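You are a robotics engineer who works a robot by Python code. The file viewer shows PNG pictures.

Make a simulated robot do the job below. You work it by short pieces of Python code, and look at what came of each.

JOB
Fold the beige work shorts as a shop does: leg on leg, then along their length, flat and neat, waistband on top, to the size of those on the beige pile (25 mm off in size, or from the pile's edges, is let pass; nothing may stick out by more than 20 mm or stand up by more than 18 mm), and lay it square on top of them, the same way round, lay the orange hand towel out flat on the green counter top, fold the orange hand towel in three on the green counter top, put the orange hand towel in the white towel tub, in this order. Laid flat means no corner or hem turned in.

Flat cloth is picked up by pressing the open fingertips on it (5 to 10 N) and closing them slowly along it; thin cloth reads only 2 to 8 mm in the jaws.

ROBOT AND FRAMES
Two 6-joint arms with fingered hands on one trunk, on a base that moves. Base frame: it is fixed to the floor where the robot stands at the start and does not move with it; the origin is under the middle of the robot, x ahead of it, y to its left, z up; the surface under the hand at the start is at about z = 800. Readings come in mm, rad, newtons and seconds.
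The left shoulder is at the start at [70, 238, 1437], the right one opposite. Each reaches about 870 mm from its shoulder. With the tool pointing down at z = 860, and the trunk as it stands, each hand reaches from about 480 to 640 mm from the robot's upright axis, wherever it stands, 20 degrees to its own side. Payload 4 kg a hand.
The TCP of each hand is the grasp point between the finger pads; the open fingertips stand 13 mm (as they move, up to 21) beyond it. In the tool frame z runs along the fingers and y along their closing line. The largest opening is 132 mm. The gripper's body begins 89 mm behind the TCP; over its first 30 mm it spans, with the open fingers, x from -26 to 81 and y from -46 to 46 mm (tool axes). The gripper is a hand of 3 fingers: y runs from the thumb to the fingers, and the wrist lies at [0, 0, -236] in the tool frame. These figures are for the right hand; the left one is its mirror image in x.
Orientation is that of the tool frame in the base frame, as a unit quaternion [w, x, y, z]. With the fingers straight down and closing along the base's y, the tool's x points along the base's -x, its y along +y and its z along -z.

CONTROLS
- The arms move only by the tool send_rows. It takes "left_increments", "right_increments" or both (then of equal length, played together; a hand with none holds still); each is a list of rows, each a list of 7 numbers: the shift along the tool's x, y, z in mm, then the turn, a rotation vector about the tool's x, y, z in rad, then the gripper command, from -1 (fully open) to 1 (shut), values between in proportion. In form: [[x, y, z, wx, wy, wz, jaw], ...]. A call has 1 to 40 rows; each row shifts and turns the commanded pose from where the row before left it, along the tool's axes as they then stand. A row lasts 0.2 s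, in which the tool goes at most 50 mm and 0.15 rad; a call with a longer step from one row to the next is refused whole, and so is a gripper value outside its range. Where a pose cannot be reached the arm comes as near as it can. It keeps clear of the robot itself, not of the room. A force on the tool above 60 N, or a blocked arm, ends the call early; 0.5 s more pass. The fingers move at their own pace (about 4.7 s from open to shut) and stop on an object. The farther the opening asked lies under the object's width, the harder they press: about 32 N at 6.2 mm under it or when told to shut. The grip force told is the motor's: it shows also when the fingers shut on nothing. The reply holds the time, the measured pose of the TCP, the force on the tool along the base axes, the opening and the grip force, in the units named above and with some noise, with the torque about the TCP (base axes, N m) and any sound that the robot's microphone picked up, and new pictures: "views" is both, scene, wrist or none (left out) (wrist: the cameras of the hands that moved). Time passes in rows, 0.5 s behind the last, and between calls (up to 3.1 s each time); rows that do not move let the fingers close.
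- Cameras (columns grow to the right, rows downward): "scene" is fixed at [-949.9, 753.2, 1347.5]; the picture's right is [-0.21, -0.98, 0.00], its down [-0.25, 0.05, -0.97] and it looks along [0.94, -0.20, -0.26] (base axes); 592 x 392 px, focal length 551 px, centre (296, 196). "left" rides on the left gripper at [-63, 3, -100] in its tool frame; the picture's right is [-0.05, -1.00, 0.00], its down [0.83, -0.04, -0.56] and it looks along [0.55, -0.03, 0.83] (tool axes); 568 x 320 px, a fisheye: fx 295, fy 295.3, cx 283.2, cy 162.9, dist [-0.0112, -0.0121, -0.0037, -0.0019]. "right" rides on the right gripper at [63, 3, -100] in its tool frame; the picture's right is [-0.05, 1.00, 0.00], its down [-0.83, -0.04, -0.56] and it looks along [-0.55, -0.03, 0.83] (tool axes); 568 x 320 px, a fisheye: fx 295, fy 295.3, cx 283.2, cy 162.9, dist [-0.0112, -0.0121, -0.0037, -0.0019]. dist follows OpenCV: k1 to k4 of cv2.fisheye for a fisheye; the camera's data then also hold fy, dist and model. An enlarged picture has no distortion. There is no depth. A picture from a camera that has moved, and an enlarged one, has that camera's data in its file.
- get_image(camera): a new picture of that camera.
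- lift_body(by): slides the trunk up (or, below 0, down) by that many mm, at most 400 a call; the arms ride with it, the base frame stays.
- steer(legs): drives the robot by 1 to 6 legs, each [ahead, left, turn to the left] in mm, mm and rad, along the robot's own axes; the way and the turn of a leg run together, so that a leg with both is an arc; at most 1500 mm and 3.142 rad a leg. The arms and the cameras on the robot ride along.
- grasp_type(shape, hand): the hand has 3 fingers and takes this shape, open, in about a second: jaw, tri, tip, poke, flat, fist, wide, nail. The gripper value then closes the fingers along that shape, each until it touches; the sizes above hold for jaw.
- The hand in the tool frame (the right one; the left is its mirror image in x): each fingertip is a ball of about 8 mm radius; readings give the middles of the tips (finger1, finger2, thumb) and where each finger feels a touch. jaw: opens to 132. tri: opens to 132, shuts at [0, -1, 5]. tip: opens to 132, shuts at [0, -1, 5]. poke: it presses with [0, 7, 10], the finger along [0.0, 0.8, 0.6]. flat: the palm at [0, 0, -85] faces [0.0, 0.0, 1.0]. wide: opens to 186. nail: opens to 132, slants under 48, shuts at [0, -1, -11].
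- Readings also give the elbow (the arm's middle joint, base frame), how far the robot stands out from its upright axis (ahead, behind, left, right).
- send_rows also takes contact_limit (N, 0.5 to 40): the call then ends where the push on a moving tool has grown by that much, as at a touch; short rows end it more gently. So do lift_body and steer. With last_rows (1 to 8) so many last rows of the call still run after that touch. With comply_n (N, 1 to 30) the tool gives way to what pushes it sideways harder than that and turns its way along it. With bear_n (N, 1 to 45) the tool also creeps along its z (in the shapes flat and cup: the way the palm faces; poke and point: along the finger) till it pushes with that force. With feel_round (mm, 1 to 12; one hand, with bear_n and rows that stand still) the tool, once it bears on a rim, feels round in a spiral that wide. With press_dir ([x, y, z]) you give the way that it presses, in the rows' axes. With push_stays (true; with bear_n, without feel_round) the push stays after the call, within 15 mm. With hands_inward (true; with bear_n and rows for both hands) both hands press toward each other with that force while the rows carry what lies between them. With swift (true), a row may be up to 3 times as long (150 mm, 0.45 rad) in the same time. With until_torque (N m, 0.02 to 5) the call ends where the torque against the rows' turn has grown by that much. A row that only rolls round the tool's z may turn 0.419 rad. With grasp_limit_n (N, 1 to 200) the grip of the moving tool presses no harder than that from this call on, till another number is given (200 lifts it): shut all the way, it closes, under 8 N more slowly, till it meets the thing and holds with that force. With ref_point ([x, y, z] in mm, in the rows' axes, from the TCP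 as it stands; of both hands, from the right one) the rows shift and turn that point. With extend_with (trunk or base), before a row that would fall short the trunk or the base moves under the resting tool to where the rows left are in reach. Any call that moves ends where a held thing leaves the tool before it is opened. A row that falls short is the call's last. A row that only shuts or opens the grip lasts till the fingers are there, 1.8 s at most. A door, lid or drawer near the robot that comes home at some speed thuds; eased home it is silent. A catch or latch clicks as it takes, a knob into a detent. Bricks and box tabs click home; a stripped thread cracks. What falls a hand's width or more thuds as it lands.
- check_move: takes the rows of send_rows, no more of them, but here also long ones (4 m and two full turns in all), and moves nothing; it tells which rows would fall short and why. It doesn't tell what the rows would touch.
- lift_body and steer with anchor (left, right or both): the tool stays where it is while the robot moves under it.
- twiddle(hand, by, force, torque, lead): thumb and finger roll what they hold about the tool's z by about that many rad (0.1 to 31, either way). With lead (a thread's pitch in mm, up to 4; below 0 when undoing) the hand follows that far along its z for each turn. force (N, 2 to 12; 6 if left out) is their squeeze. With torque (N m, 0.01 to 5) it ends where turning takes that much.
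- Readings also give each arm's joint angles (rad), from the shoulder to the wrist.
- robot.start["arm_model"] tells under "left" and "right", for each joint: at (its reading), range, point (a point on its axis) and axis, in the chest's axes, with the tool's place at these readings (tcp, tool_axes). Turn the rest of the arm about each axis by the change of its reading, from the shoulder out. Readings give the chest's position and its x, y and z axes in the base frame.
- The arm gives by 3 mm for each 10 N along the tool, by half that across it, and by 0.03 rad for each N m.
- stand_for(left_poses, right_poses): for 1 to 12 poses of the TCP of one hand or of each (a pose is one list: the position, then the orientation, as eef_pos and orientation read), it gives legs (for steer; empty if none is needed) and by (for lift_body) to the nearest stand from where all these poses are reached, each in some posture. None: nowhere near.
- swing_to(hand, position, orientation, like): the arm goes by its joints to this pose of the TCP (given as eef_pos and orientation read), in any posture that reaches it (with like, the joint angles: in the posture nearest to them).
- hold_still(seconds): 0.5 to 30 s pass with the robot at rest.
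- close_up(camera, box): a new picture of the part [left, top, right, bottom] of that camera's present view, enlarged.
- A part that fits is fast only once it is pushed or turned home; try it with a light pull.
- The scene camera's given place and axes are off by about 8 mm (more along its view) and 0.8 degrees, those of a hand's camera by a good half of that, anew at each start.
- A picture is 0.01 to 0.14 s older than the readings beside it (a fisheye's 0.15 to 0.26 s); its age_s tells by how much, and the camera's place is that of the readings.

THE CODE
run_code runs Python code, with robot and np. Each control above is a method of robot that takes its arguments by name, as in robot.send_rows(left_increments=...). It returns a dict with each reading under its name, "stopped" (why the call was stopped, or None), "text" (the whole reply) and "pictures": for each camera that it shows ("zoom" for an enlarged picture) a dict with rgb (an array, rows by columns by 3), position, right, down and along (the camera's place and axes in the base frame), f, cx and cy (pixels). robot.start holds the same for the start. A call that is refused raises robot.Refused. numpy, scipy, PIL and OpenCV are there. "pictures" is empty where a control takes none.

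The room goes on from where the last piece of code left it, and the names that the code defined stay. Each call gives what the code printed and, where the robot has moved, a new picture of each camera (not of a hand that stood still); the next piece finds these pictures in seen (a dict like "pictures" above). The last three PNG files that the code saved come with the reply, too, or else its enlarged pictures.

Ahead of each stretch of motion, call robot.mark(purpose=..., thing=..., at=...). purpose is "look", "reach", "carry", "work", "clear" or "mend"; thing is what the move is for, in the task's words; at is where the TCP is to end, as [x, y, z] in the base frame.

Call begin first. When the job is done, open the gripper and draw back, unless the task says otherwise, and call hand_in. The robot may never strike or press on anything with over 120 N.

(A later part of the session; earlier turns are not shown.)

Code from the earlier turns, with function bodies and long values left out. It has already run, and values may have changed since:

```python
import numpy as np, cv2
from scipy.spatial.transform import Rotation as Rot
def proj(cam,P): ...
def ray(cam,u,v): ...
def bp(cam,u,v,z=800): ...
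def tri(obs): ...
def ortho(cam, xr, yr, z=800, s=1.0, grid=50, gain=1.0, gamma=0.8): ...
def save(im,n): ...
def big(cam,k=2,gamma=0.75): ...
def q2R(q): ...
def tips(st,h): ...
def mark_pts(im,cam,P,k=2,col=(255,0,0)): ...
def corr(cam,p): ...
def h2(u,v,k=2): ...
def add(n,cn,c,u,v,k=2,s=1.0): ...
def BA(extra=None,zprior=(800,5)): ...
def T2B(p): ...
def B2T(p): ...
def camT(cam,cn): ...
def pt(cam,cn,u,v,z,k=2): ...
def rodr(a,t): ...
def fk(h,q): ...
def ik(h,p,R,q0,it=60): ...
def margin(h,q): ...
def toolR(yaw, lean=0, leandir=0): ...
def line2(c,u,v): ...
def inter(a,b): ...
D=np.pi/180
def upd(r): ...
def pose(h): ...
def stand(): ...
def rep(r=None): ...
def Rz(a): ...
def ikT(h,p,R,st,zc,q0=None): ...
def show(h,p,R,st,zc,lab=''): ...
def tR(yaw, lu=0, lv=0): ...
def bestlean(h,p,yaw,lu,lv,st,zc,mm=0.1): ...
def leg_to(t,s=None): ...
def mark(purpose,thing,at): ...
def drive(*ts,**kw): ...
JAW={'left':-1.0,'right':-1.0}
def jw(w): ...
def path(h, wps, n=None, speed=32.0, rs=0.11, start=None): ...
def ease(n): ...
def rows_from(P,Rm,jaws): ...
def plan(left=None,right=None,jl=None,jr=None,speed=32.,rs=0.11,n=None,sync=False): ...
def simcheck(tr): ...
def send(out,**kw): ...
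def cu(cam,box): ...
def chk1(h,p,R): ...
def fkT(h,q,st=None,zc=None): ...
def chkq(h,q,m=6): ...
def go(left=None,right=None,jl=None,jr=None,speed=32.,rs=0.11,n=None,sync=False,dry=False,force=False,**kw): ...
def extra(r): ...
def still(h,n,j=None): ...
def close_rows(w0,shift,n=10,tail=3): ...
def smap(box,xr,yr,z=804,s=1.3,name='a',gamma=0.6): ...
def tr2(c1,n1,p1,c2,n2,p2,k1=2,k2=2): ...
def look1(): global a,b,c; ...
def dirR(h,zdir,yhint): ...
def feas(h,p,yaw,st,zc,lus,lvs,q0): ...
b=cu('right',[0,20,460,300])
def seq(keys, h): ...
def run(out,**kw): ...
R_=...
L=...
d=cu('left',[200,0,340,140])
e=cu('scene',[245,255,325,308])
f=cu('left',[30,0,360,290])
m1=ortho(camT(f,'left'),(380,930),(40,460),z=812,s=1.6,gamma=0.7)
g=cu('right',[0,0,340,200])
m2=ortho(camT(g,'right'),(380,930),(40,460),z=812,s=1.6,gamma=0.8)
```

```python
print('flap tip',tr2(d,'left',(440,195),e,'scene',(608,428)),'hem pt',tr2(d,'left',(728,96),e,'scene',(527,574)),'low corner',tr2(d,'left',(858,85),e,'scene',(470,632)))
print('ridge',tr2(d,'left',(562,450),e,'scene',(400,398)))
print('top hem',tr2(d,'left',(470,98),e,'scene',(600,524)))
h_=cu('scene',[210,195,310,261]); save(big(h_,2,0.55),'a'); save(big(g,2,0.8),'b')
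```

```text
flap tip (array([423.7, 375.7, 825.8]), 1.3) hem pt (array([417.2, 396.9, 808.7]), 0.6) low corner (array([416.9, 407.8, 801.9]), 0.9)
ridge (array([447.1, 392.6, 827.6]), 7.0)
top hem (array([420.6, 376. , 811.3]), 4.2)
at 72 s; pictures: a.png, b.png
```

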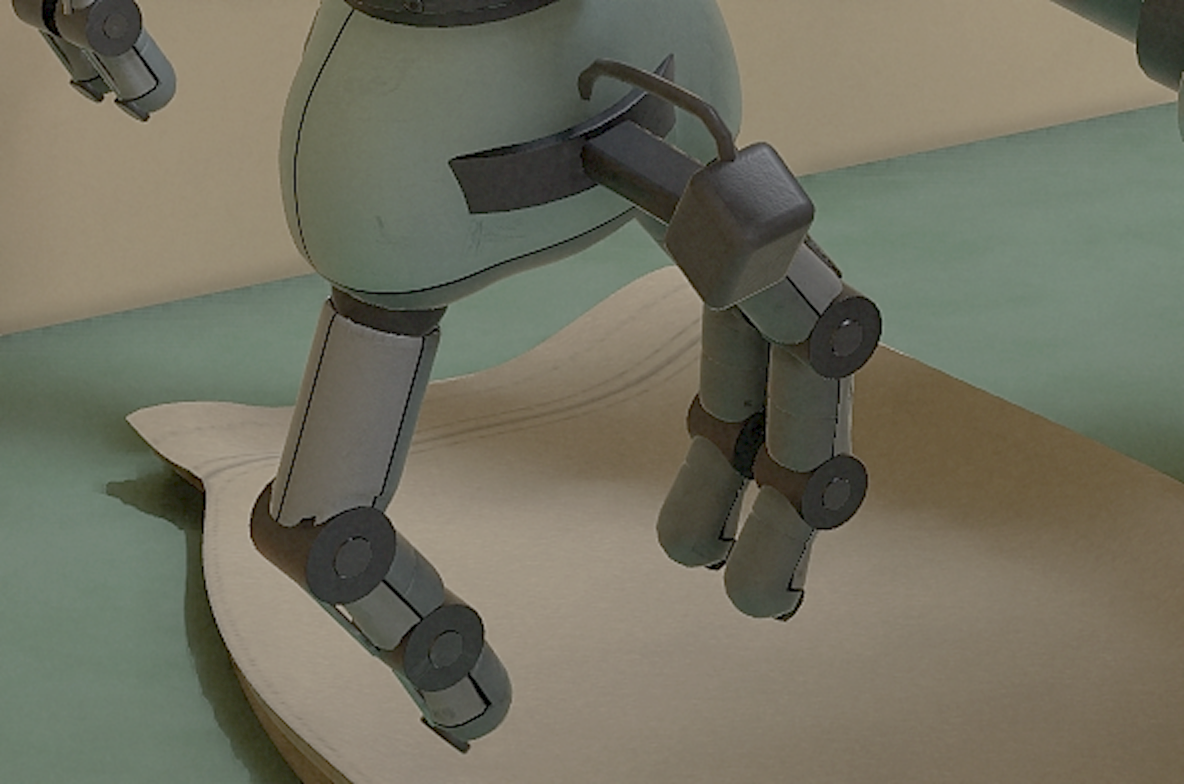

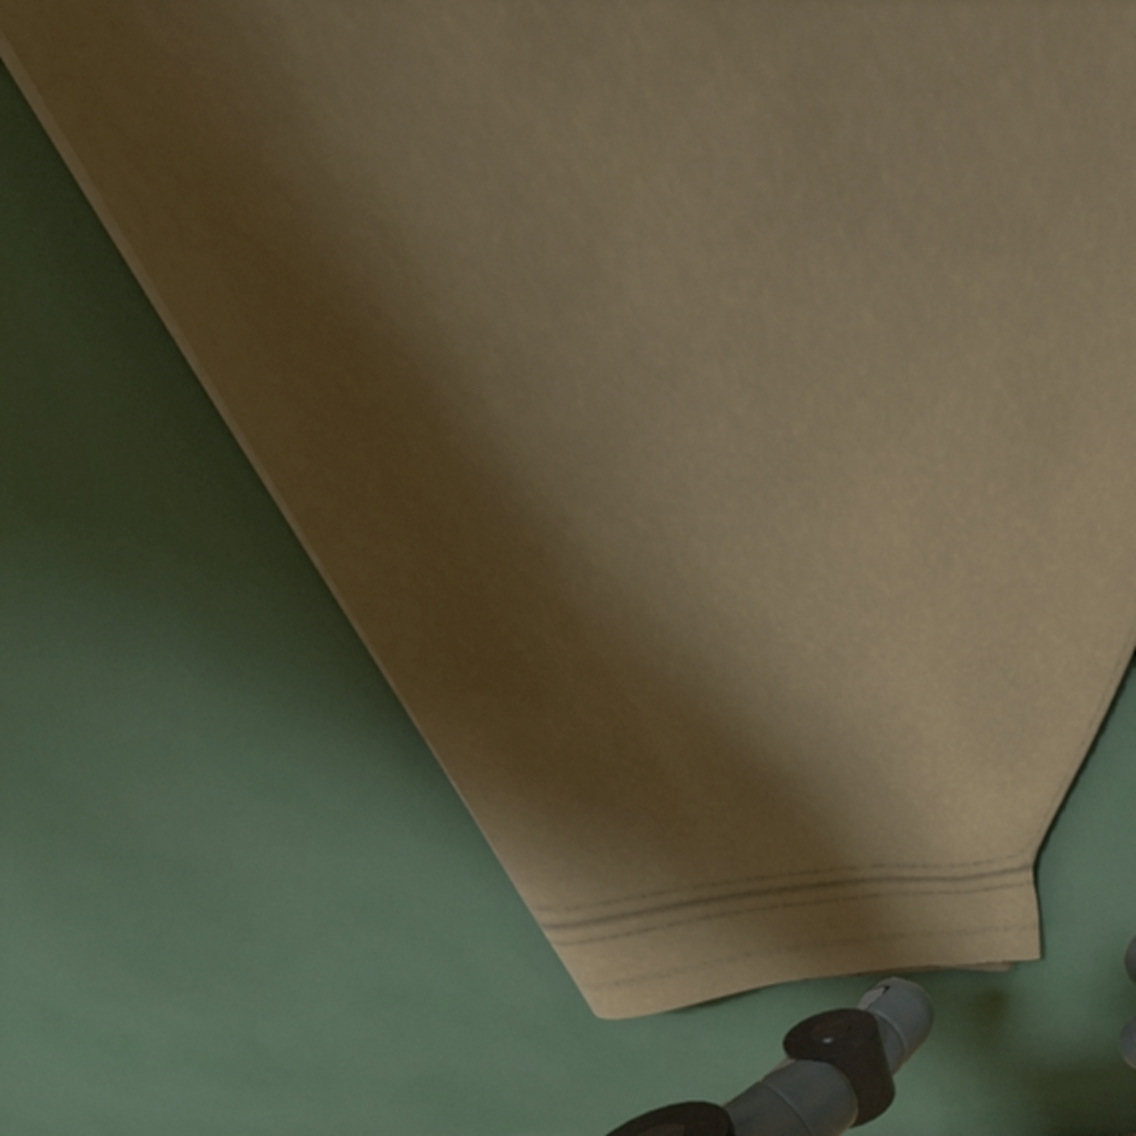

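```python
def tcp_for(tip,R,off): return np.array(tip,float)-R@np.array(off,float)
def foff(w): return [0,w/2+8,4.7]
mark('mend','beige work shorts',[440,445,818])
R0=tR(-90,0,-8); R1=tR(-90,0,-4); R2=tR(-90,0,3)
K=[(tcp_for([440,356,850],tR(-90,2,-11),foff(54)),tR(-90,2,-11),54,4),(tcp_for([439,355,822],R0,foff(54)),R0,54,3),
   (tcp_for([439,385,822],R1,foff(54)),R1,54,4),(tcp_for([439,408,819],R2,foff(54)),R2,54,3)]
L=seq(K,'left'); r=run({'left':L})
d=cu('left',[130,20,400,220]); save(big(d,2,0.6),'a')
e=cu('scene',[235,245,325,308]); save(big(e,2,0.5),'b')
```

```text
stopped: None
t 74.9 stand [284.   71.4] 35.3 chest z 1382.3
left [440.6 442.1 825.3] y [-0.   -1.   -0.05] z [ 0.01  0.05 -1.  ] w 52.5 gf 0.0 F [0.  0.  0.1] q [-0.26 -0.14  0.    1.91 -0.16 -1.61 -2.24]
right [850.7 279.7 924.3] y [0.   0.99 0.11] z [-0.    0.11 -0.99] w 45.2 gf 0.1 F [-0.1 -0.4  0.4] q [ 0.52 -0.14  0.    1.26 -0.03 -1.72 -0.9 ]
at 75 s; pictures: scene, left, a.png, b.png
```

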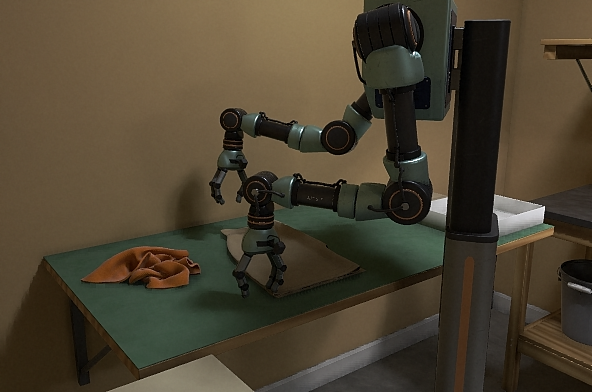

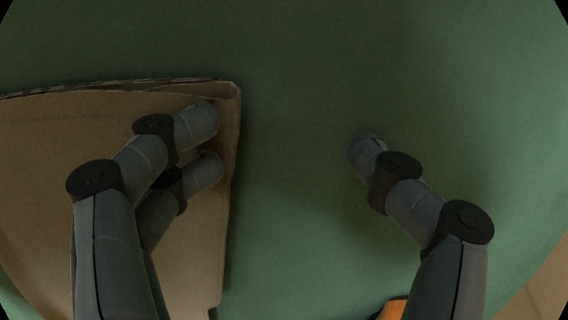

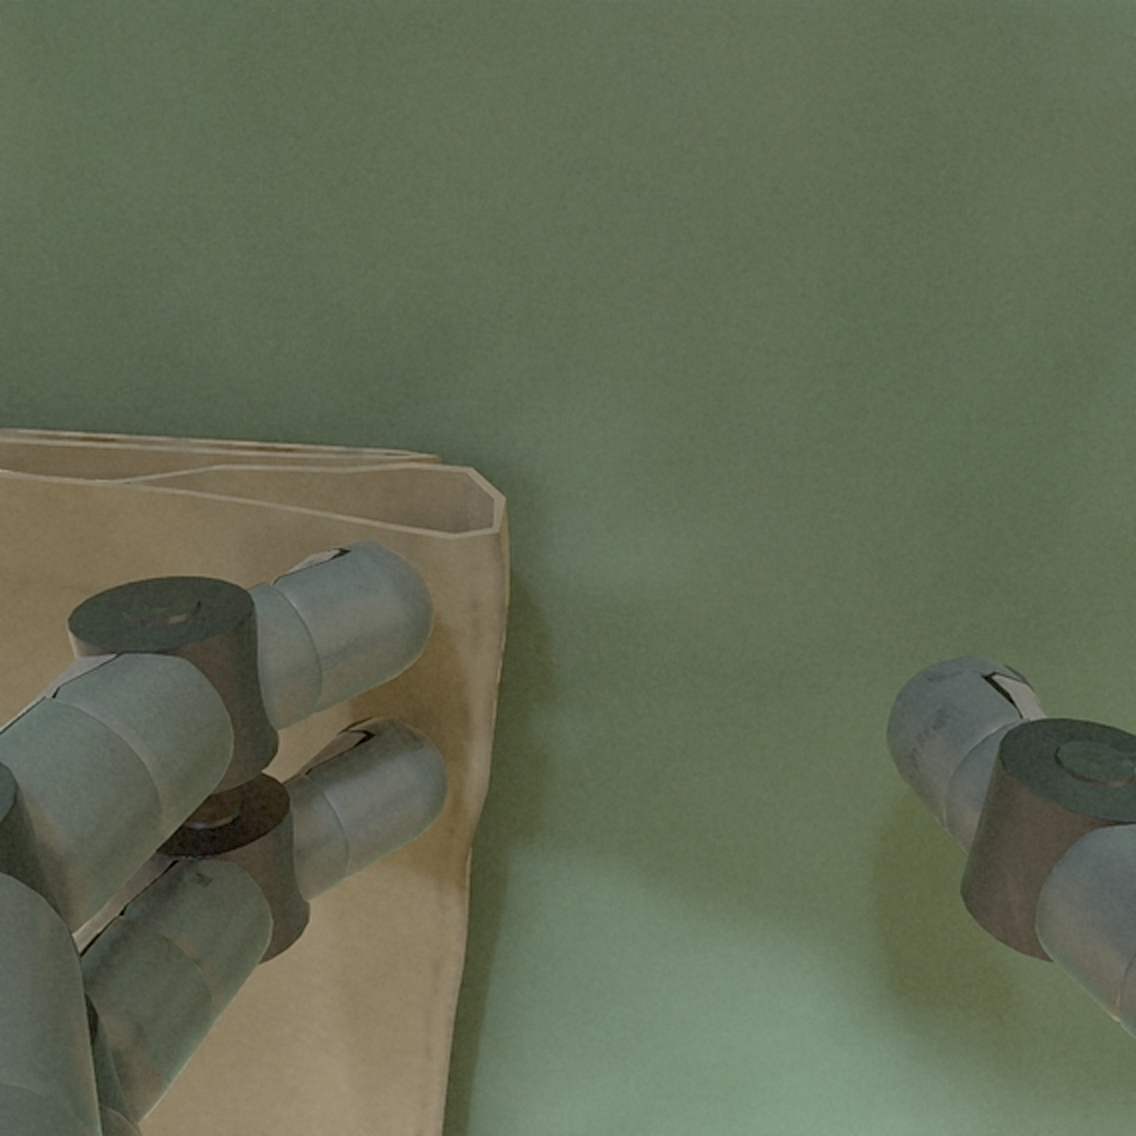

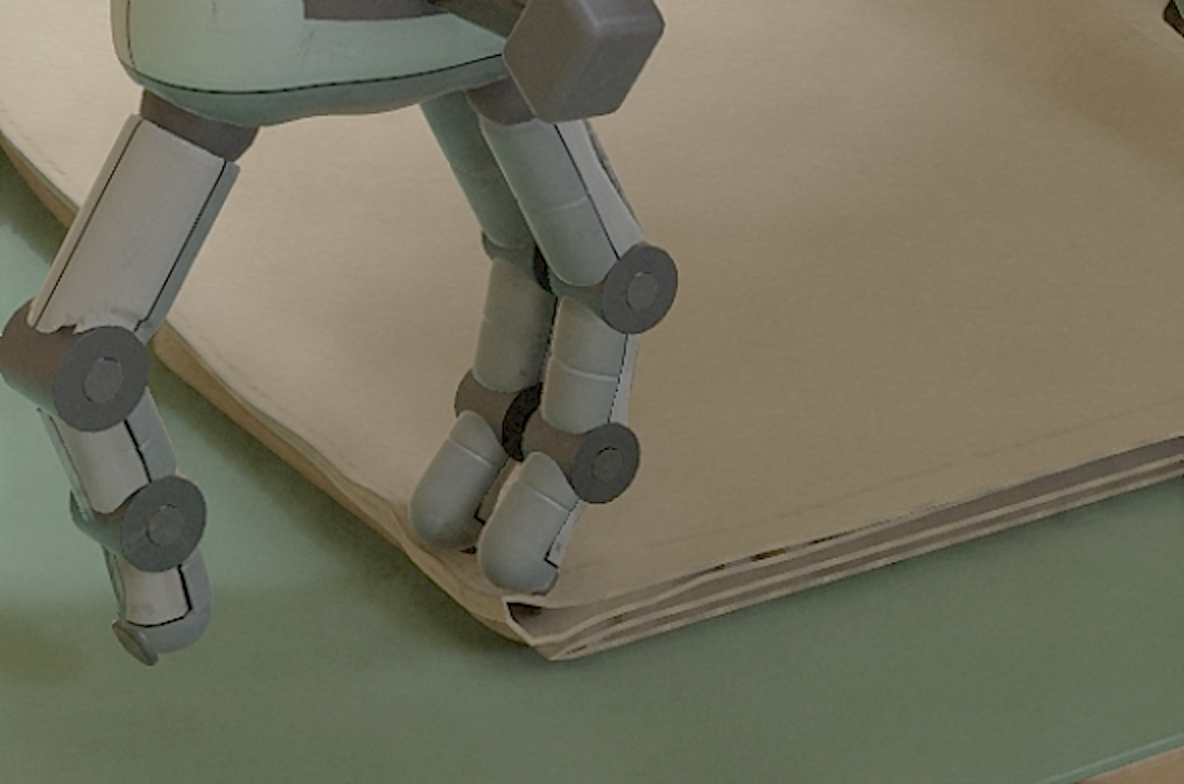

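```python
mark('mend','beige work shorts',[440,441,818])
r=send({'left':[[0,0,3,0,0,0,JAW['left']],[0,0,2,0,0,0,JAW['left']]]+still('left',3)},bear_n=4); rep(r); extra(r)
mark('clear','beige work shorts',[470,440,915])
r=go(left=[([441,442,850],tR(-90,0,0)),([470,440,915],tR(-90,8,-12))],speed=25)
d=cu('left',[30,0,360,290]); save(ortho(camT(d,'left'),(380,930),(40,460),z=812,s=1.6,gamma=0.7),'a')
e=cu('scene',[210,205,380,308]); save(big(e,2,0.5),'b')
```

```text
stopped: None
t 76.0 stand [283.9  71.4] 35.3 chest z 1382.3
left [440.1 442.1 818.6] y [-0.   -1.   -0.04] z [ 0.01  0.04 -1.  ] w 52.5 gf 0.0 F [-0.1  0.3  3.1] q [-0.26 -0.13  0.    1.89 -0.16 -1.59 -2.23]
right [850.7 279.7 924.2] y [0.   0.99 0.1 ] z [-0.    0.1  -0.99] w 45.2 gf 0.0 F [-0.2 -0.4  0.3] q [ 0.52 -0.14  0.    1.26 -0.03 -1.72 -0.9 ]
  >> left_mean force: [-0.2, 0.32, 3.45]
  >> right_mean force: [0.09, -0.39, 0.27]
left rows 6 worst err 0.0 min marg 0.02 max dq 0.17 end q [-0.12  0.08  0.    2.04  0.35 -1.91 -2.06]
stopped: None
t 77.6 stand [284.   71.4] 35.3 chest z 1382.3
left [469.9 439.9 914.7] y [-0.01 -0.98  0.21] z [ 0.14 -0.21 -0.97] w 53.1 gf 0.1 F [ 0.   0.5 -0.4] q [-0.13  0.07  0.    2.06  0.34 -1.92 -2.06]
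right [850.6 279.8 924.6] y [0.   0.99 0.11] z [-0.    0.11 -0.99] w 45.2 gf 0.0 F [-0.1 -0.5  0.1] q [ 0.52 -0.14  0.    1.27 -0.03 -1.72 -0.9 ]
at 78 s; pictures: scene, left, a.png, b.png
```

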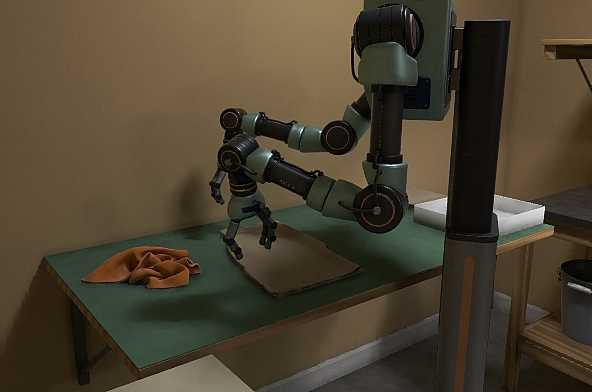

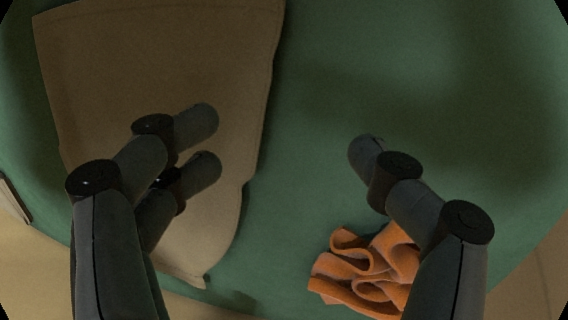

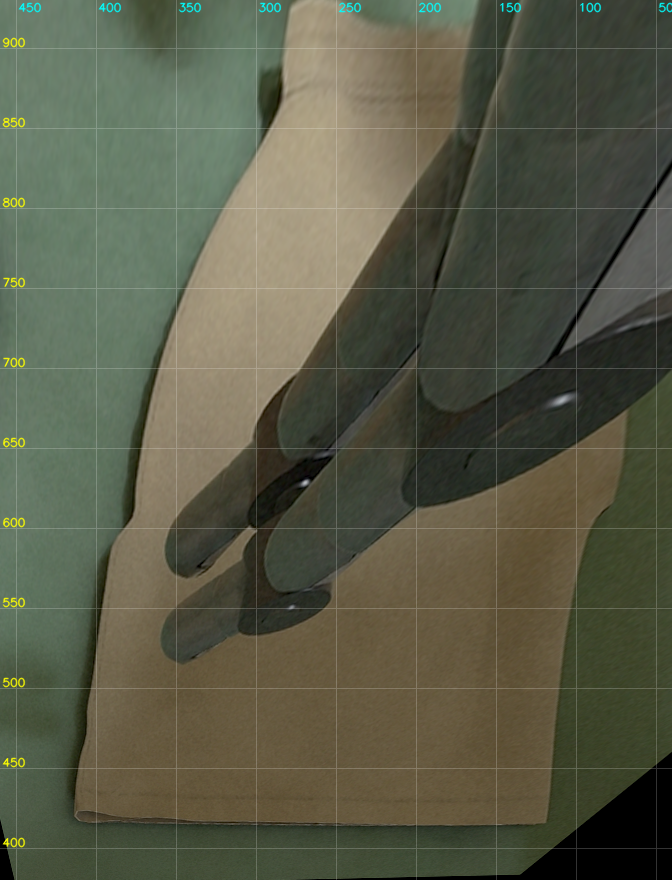

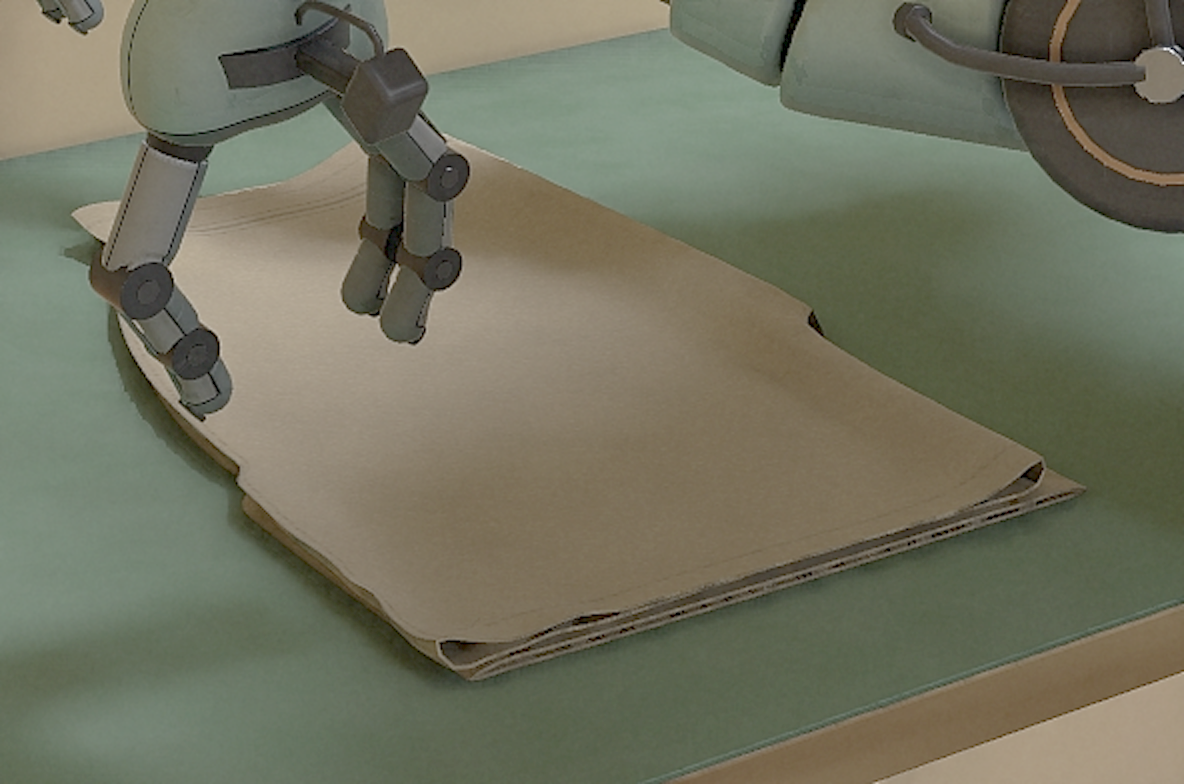

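```python
def pathtest(h,K,st,zc,q0=None,m=4,verbose=True):
    q=ikT(h,K[0][0],K[0][1],st,zc,q0)[0]; worst=0; mm=9; j4=9
    for (p0,R0),(p1,R1) in zip(K[:-1],K[1:]):
        rv=Rot.from_matrix(R0.T@R1).as_rotvec()
        for s in np.linspace(0,1,m+1):
            q,e=ikT(h,np.array(p0)+(np.array(p1)-np.array(p0))*s,R0@Rot.from_rotvec(rv*s).as_matrix(),st,zc,q); worst=max(worst,e); mm=min(mm,margin(h,q)); j4=min(j4,q[3])
        if verbose: print('   ',np.round(p1),q.round(2),round(e,1))
    return round(worst,1),round(mm,2),round(j4,2)
K=[([868,190,812],tR(0)),([800,190,900],tR(0,5,0)),([700,190,990],tR(0,20,-10)),([620,190,1060],tR(0,35,-15)),([500,190,960],tR(0,35,-10)),([365,190,840],tR(0,25,0))]
for zc in (1382,1340):
  for st in ([300,-240,0],[300,-200,0],[300,-280,0],[300,-220,-10*D],[300,-150,-15*D]):
    print(zc,np.round(st,2),pathtest('left',K,st,zc,verbose=False))
pathtest('left',K,[300,-220,0],1382)
```

```text
1382 [ 300 -240    0] (np.float64(857.3), np.float64(0.0), np.float64(0.46))
1382 [ 300 -200    0] (np.float64(806.0), np.float64(0.0), np.float64(0.65))
1382 [ 300 -280    0] (np.float64(838.7), np.float64(0.0), np.float64(0.39))
1382 [ 300.   -220.     -0.17] (np.float64(818.9), np.float64(0.0), np.float64(0.89))
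1382 [ 300.   -150.     -0.26] (np.float64(817.5), np.float64(0.0), np.float64(1.13))
1340 [ 300 -240    0] (np.float64(874.1), np.float64(0.0), np.float64(0.77))
1340 [ 300 -200    0] (np.float64(857.5), np.float64(0.0), np.float64(0.89))
1340 [ 300 -280    0] (np.float64(764.2), np.float64(0.0), np.float64(0.6))
1340 [ 300.   -220.     -0.17] (np.float64(802.3), np.float64(0.0), np.float64(1.07))
1340 [ 300.   -150.     -0.26] (np.float64(879.8), np.float64(0.0), np.float64(1.28))
    [800 190 900] [ 0.24  0.47  0.    1.47  0.47 -1.64 -0.04] 0.0
    [700 190 990] [-0.79  1.89  0.    2.06  1.34 -0.35  0.69] 45.5
    [ 620  190 1060] [-0.53  1.26  0.    2.47  1.36 -0.82  0.38] 286.6
    [500 190 960] [-1.09  1.35  0.    2.51 -1.48 -1.08  2.2 ] 493.1
    [365 190 840] [-1.15  1.67  0.    2.42 -1.41 -1.64  2.3 ] 604.3
at 78 s; pictures: none, as the robot has not moved
```

```python
e0=cu('scene',[235,200,335,266])
mark('work','beige work shorts',[866,73,822])
r=go(right=[([862,130,905],tR(90,0,2)),([866,74,850],tR(90))],speed=30,views='none')
r=send({'right':[[0,0,10,0,0,0,JAW['right']],[0,0,8,0,0,0,JAW['right']],[0,0,5,0,0,0,JAW['right']]]+still('right',5)},bear_n=8); rep(r); extra(r)
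e1=cu('scene',[235,200,335,266]); save(np.vstack([big(e0,2,0.55)[:500],big(e1,2,0.55)[:500]]),'a')
```

```text
right rows 11 worst err 0.0 min marg 0.01 max dq 0.06 end q [ 0.21  0.25  0.    1.46  0.24 -1.67 -0.98]
stopped: None
t 80.8 stand [284.   71.4] 35.3 chest z 1382.3
left [470.2 439.6 914.2] y [-0.01 -0.98  0.2 ] z [ 0.13 -0.2  -0.97] w 53.1 gf 0.0 F [-0.1  0.4 -0.2] q [-0.13  0.07  0.    2.06  0.34 -1.92 -2.06]
right [866.   74.4 849.5] y [-0.01  1.    0.  ] z [-0.  0. -1.] w 45.2 gf 0.1 F [-0.2 -0.1  0.4] q [ 0.19  0.26  0.    1.48  0.26 -1.67 -0.98]
stopped: None
t 82.7 stand [283.9  71.4] 35.3 chest z 1382.4
left [469.5 439.9 914.1] y [-0.01 -0.98  0.21] z [ 0.14 -0.21 -0.97] w 53.1 gf 0.1 F [ 0.   0.5 -0.2] q [-0.12  0.07  0.    2.05  0.34 -1.92 -2.06]
right [866.4  76.3 817.8] y [-0.01  1.    0.01] z [ 0.    0.01 -1.  ] w 45.8 gf 0.1 F [-1.3 -0.3  7.9] q [ 0.2   0.24  0.    1.36  0.24 -1.57 -1.01]
  >> left_mean force: [-0.29, 0.44, -0.3]
  >> right_mean force: [-0.81, -0.58, 6.87]
at 83 s; pictures: scene, right, a.png
```

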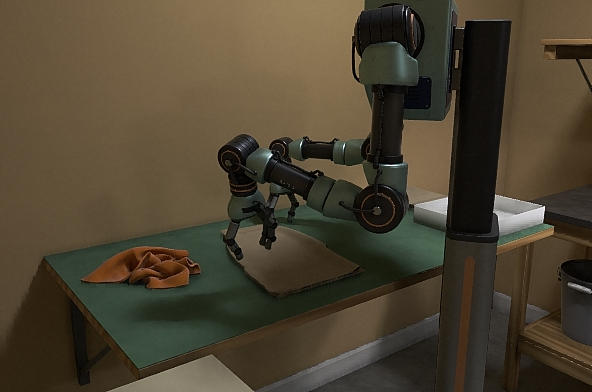

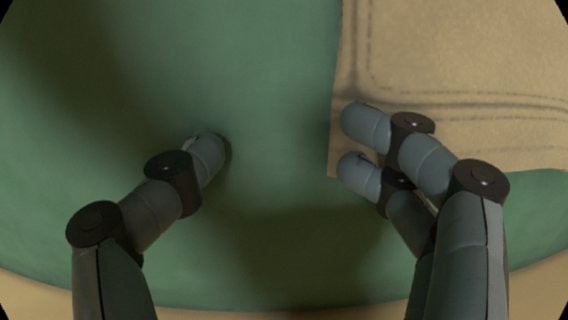

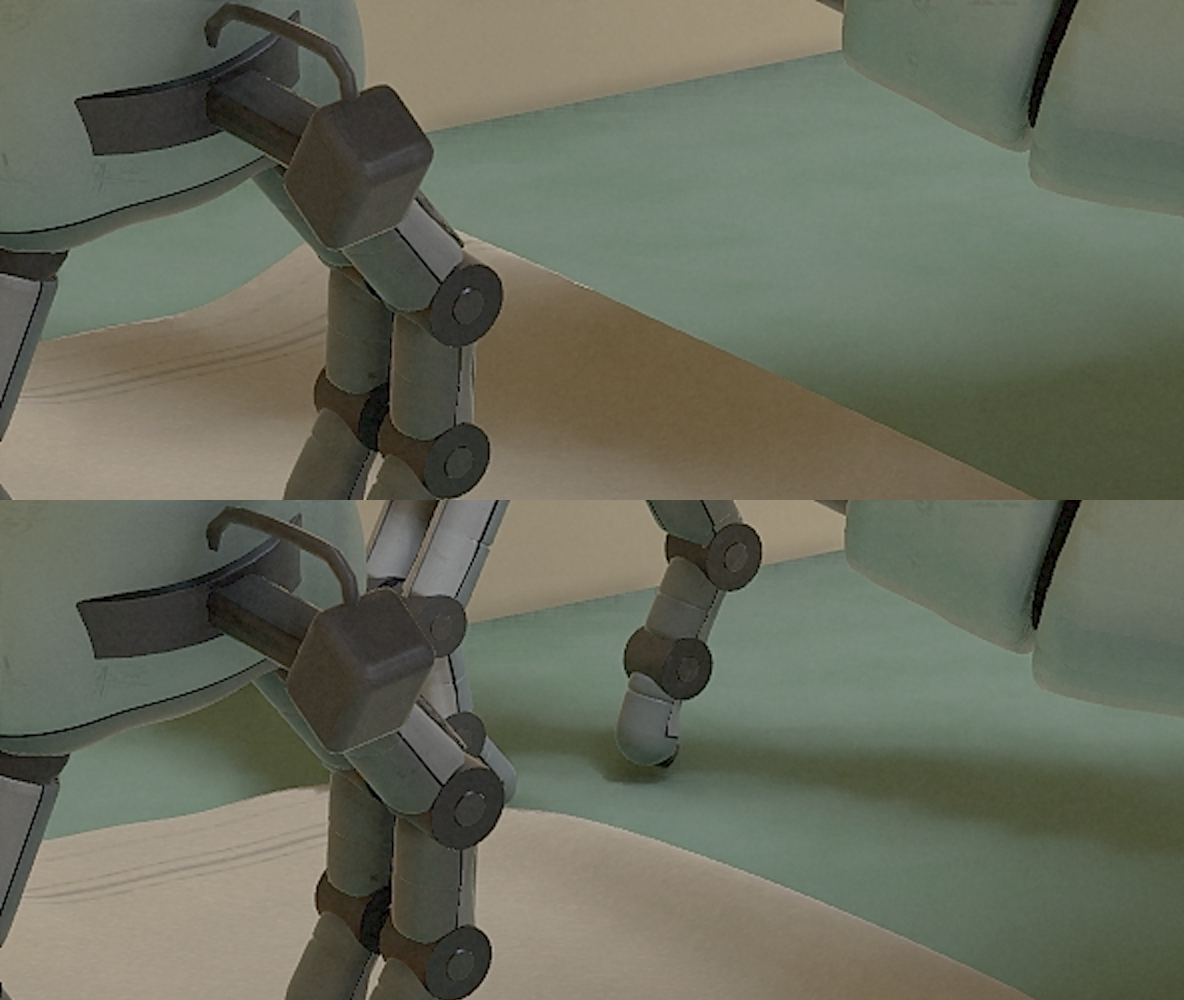

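```python
mark('work','beige work shorts',[785,75,865])
r=go(right=[([860,76,852],tR(90)),([785,75,865],tR(90))],speed=28,views='wrist')
e2=cu('scene',[235,200,335,266]); save(np.vstack([big(e0,2,0.55)[:500],big(e2,2,0.55)[:500]]),'a')
b=cu('right',[200,0,568,280]); save(big(b,2,0.8),'b')
```

```text
right rows 5 worst err 0.0 min marg 0.23 max dq 0.12 end q [-0.    0.17  0.    1.78  0.17 -1.77 -0.92]
stopped: None
t 84.4 stand [283.9  71.4] 35.3 chest z 1382.3
left [470.5 439.9 914.1] y [-0.01 -0.98  0.2 ] z [ 0.13 -0.2  -0.97] w 53.1 gf 0.2 F [ 0.1  0.4 -0.2] q [-0.12  0.07  0.    2.05  0.34 -1.92 -2.06]
right [785.4  74.5 862.4] y [ 0.01  1.   -0.01] z [-0.   -0.01 -1.  ] w 45.2 gf 0.0 F [-0.1 -0.2  0.3] q [-0.01  0.17  0.    1.78  0.16 -1.78 -0.92]
at 84 s; pictures: scene, right, a.png, b.png
```

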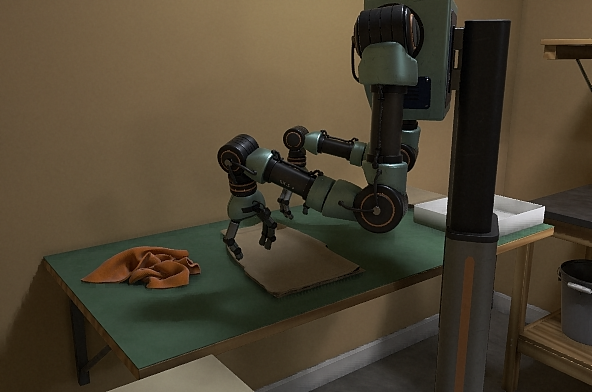

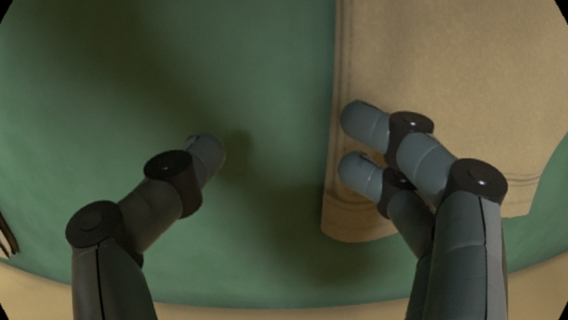

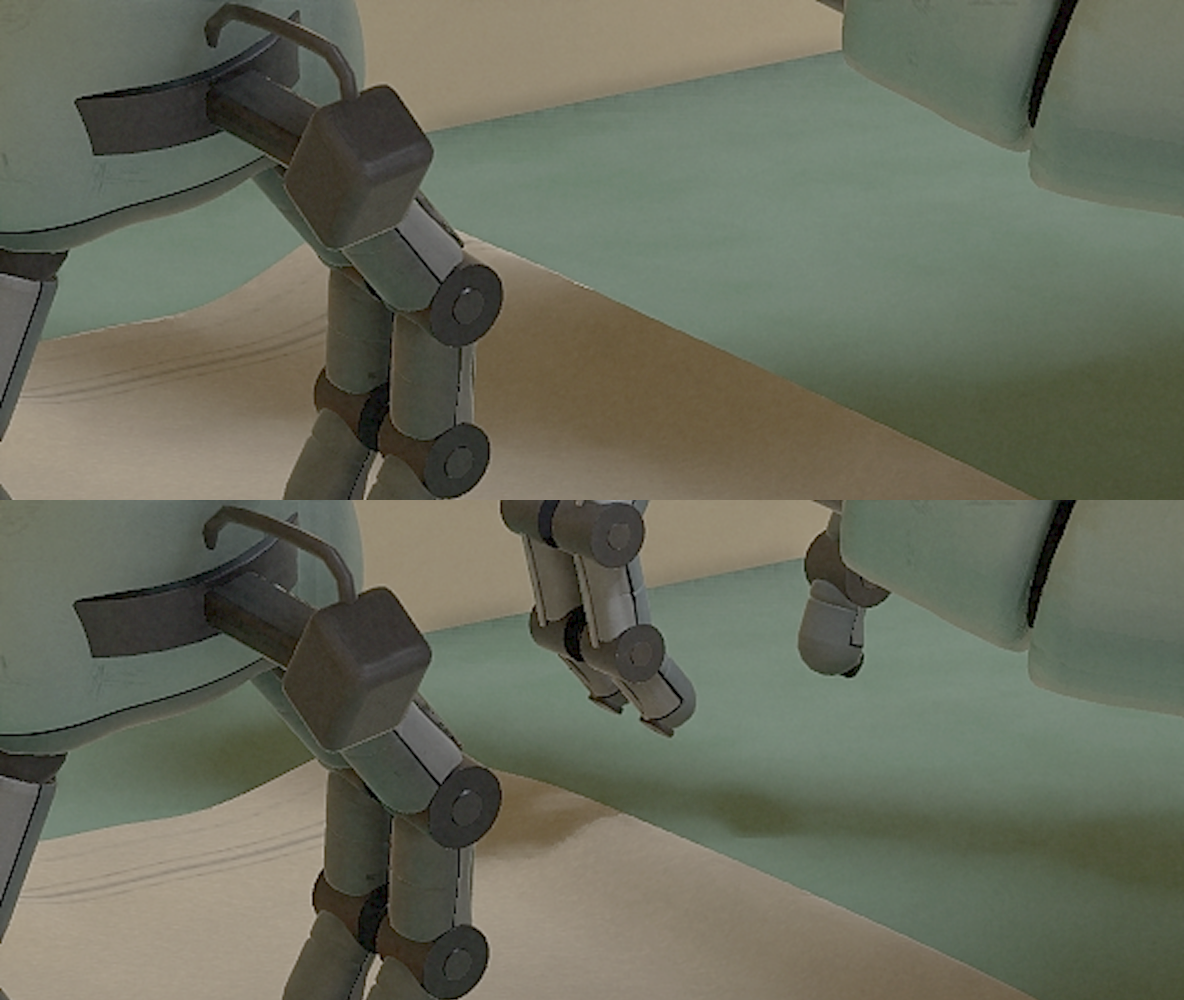

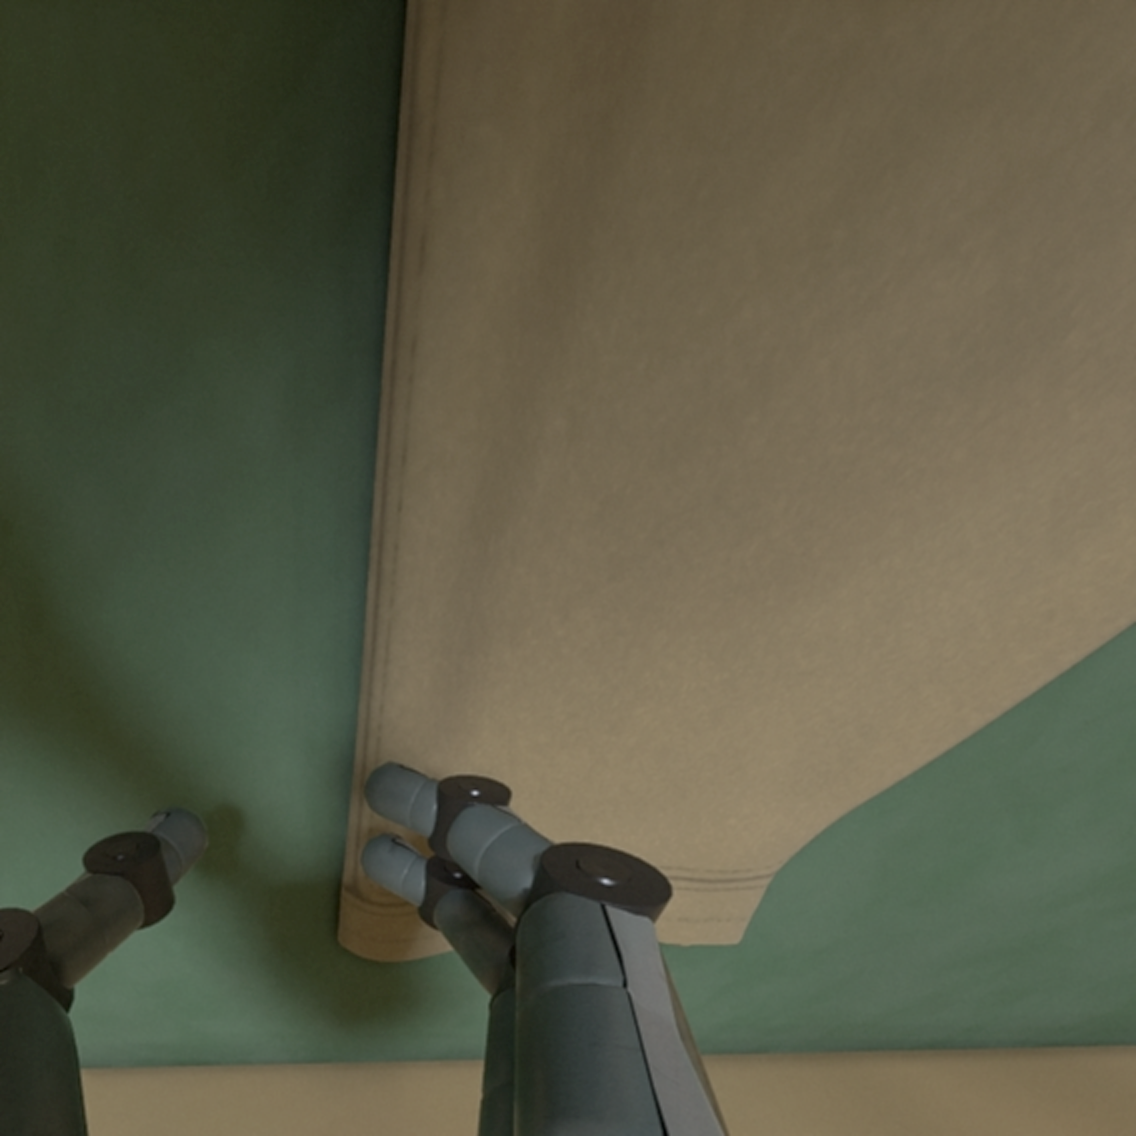

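```python
def onv(cam,cn,u,v,val,ax=1,k=2):
    c=camT(cam,cn); d=ray(c,*h2(u,v,k)); return (c['position']+d*(val-c['position'][ax])/d[ax]).round(1)
print('loop',onv(e2,'scene',500,270,106),onv(e2,'scene',1000,490,106))
print(pathtest('left',[([874,200,812],tR(0)),([850,200,860],tR(0,3,0)),([770,200,935],tR(0,20,0))],[280,-45,0],1382))
print(pathtest('left',[([770,200,935],tR(0,20,0)),([620,200,1030],tR(0,40,0)),([500,200,950],tR(0,40,0)),([365,200,835],tR(0,35,0))],[70,-45,0],1382))
mark('reach','beige work shorts',[874,200,850])
r=go(right=[([815,65,955],tR(90,10,0))],speed=35,views='none')
r=drive([280,-45,0])
```

```text
loop [847.5 106.  819.4] [632.2 106.  816.6]
    [850 200 860] [ 0.48  0.02  0.    1.13  0.02 -1.56 -0.01] 0.0
    [770 200 935] [ 0.03  0.04  0.    1.93  0.03 -1.62  0.01] 0.0
(np.float64(0.0), np.float64(0.16), np.float64(0.61))
    [ 620  200 1030] [ 0.06  0.04  0.    2.08  0.04 -1.45  0.02] 0.0
    [500 200 950] [-0.41  0.06  0.    2.25  0.03 -1.14  0.04] 0.0
    [365 200 835] [-0.79  0.05  0.    2.11  0.01 -0.71  0.03] 0.0
(np.float64(0.0), np.float64(0.17), np.float64(0.92))
right rows 4 worst err 0.0 min marg 0.10 max dq 0.09 end q [ 0.02  0.24  0.    2.03  0.15 -1.9  -0.88]
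stopped: None
t 85.8 stand [283.9  71.4] 35.3 chest z 1382.3
left [470.1 439.7 914.3] y [-0.01 -0.98  0.2 ] z [ 0.14 -0.2  -0.97] w 53.1 gf 0.0 F [0.2 0.6 0. ] q [-0.12  0.07  0.    2.05  0.34 -1.92 -2.06]
right [814.3  64.8 955.4] y [-0.  1.  0.] z [ 0.18  0.   -0.98] w 45.2 gf 0.1 F [-0.4 -0.1  0.3] q [ 0.    0.25  0.    2.05  0.15 -1.9  -0.88]
stopped: None
t 88.4 stand [277.8 -45.9] -0.5 chest z 1382.3
left [645.4 143.6 914.4] y [-0.58 -0.79  0.2 ] z [-0.01 -0.24 -0.97] w 53.1 gf 0.1 F [ 0.1  0.  -0.2] q [-0.13  0.07  0.    2.05  0.34 -1.92 -2.06]
right [ 705.1 -361.6  954.9] y [0.58 0.81 0.  ] z [ 0.15 -0.1  -0.98] w 45.2 gf 0.1 F [-0.2 -0.1  0.1] q [ 0.    0.25  0.    2.05  0.15 -1.9  -0.88]
at 88 s; pictures: scene, right, left
```

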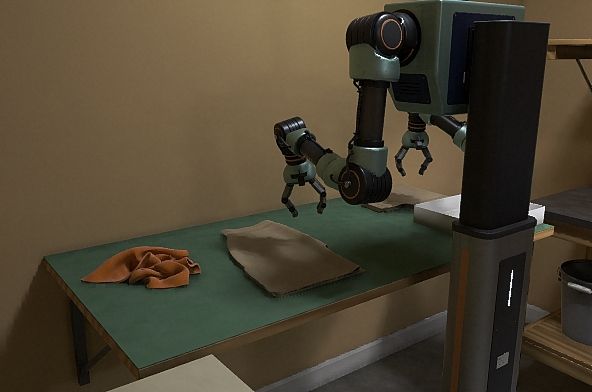

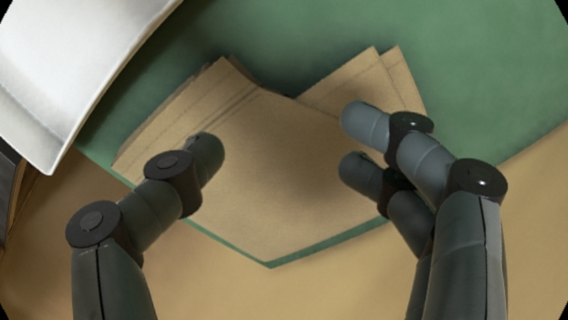

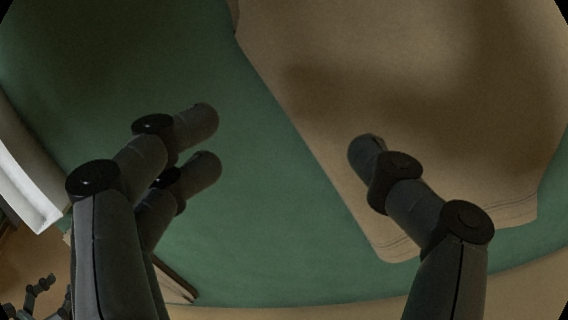

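```python
b=cu('right',[60,20,480,300]); save(ortho(camT(b,'right'),(640,1000),(-640,-240),z=828,s=2,gamma=0.9),'c')
mark('reach','beige work shorts',[868,200,840])
r=go(left=[([790,185,895],tR(-50,3,-5)),([868,200,842],tR(0))],jl=jw(44),speed=30,views='wrist')
a=cu('left',[80,0,490,280]); save(big(a,2,0.7),'a')
c=cu('scene',[200,195,310,268]); save(big(c,2,0.55),'b')
```

```text
left rows 23 worst err 0.0 min marg 0.09 max dq 0.11 end q [ 0.62  0.03  0.    0.85  0.02 -1.47 -0.01]
stopped: None
t 93.4 stand [277.9 -46. ] -0.5 chest z 1382.3
left [868.3 200.7 841.6] y [ 1. -0.  0.] z [ 0. -0. -1.] w 42.9 gf 0.1 F [ 0.4  0.8 -0.3] q [ 0.59  0.03  0.    0.91  0.03 -1.49 -0.01]
right [ 705.4 -361.1  954.9] y [0.58 0.81 0.  ] z [ 0.15 -0.1  -0.98] w 45.2 gf 0.0 F [-0.2 -0.2  0.4] q [-0.    0.25  0.    2.06  0.15 -1.9  -0.88]
at 93 s; pictures: scene, left, c.png, a.png, b.png
```

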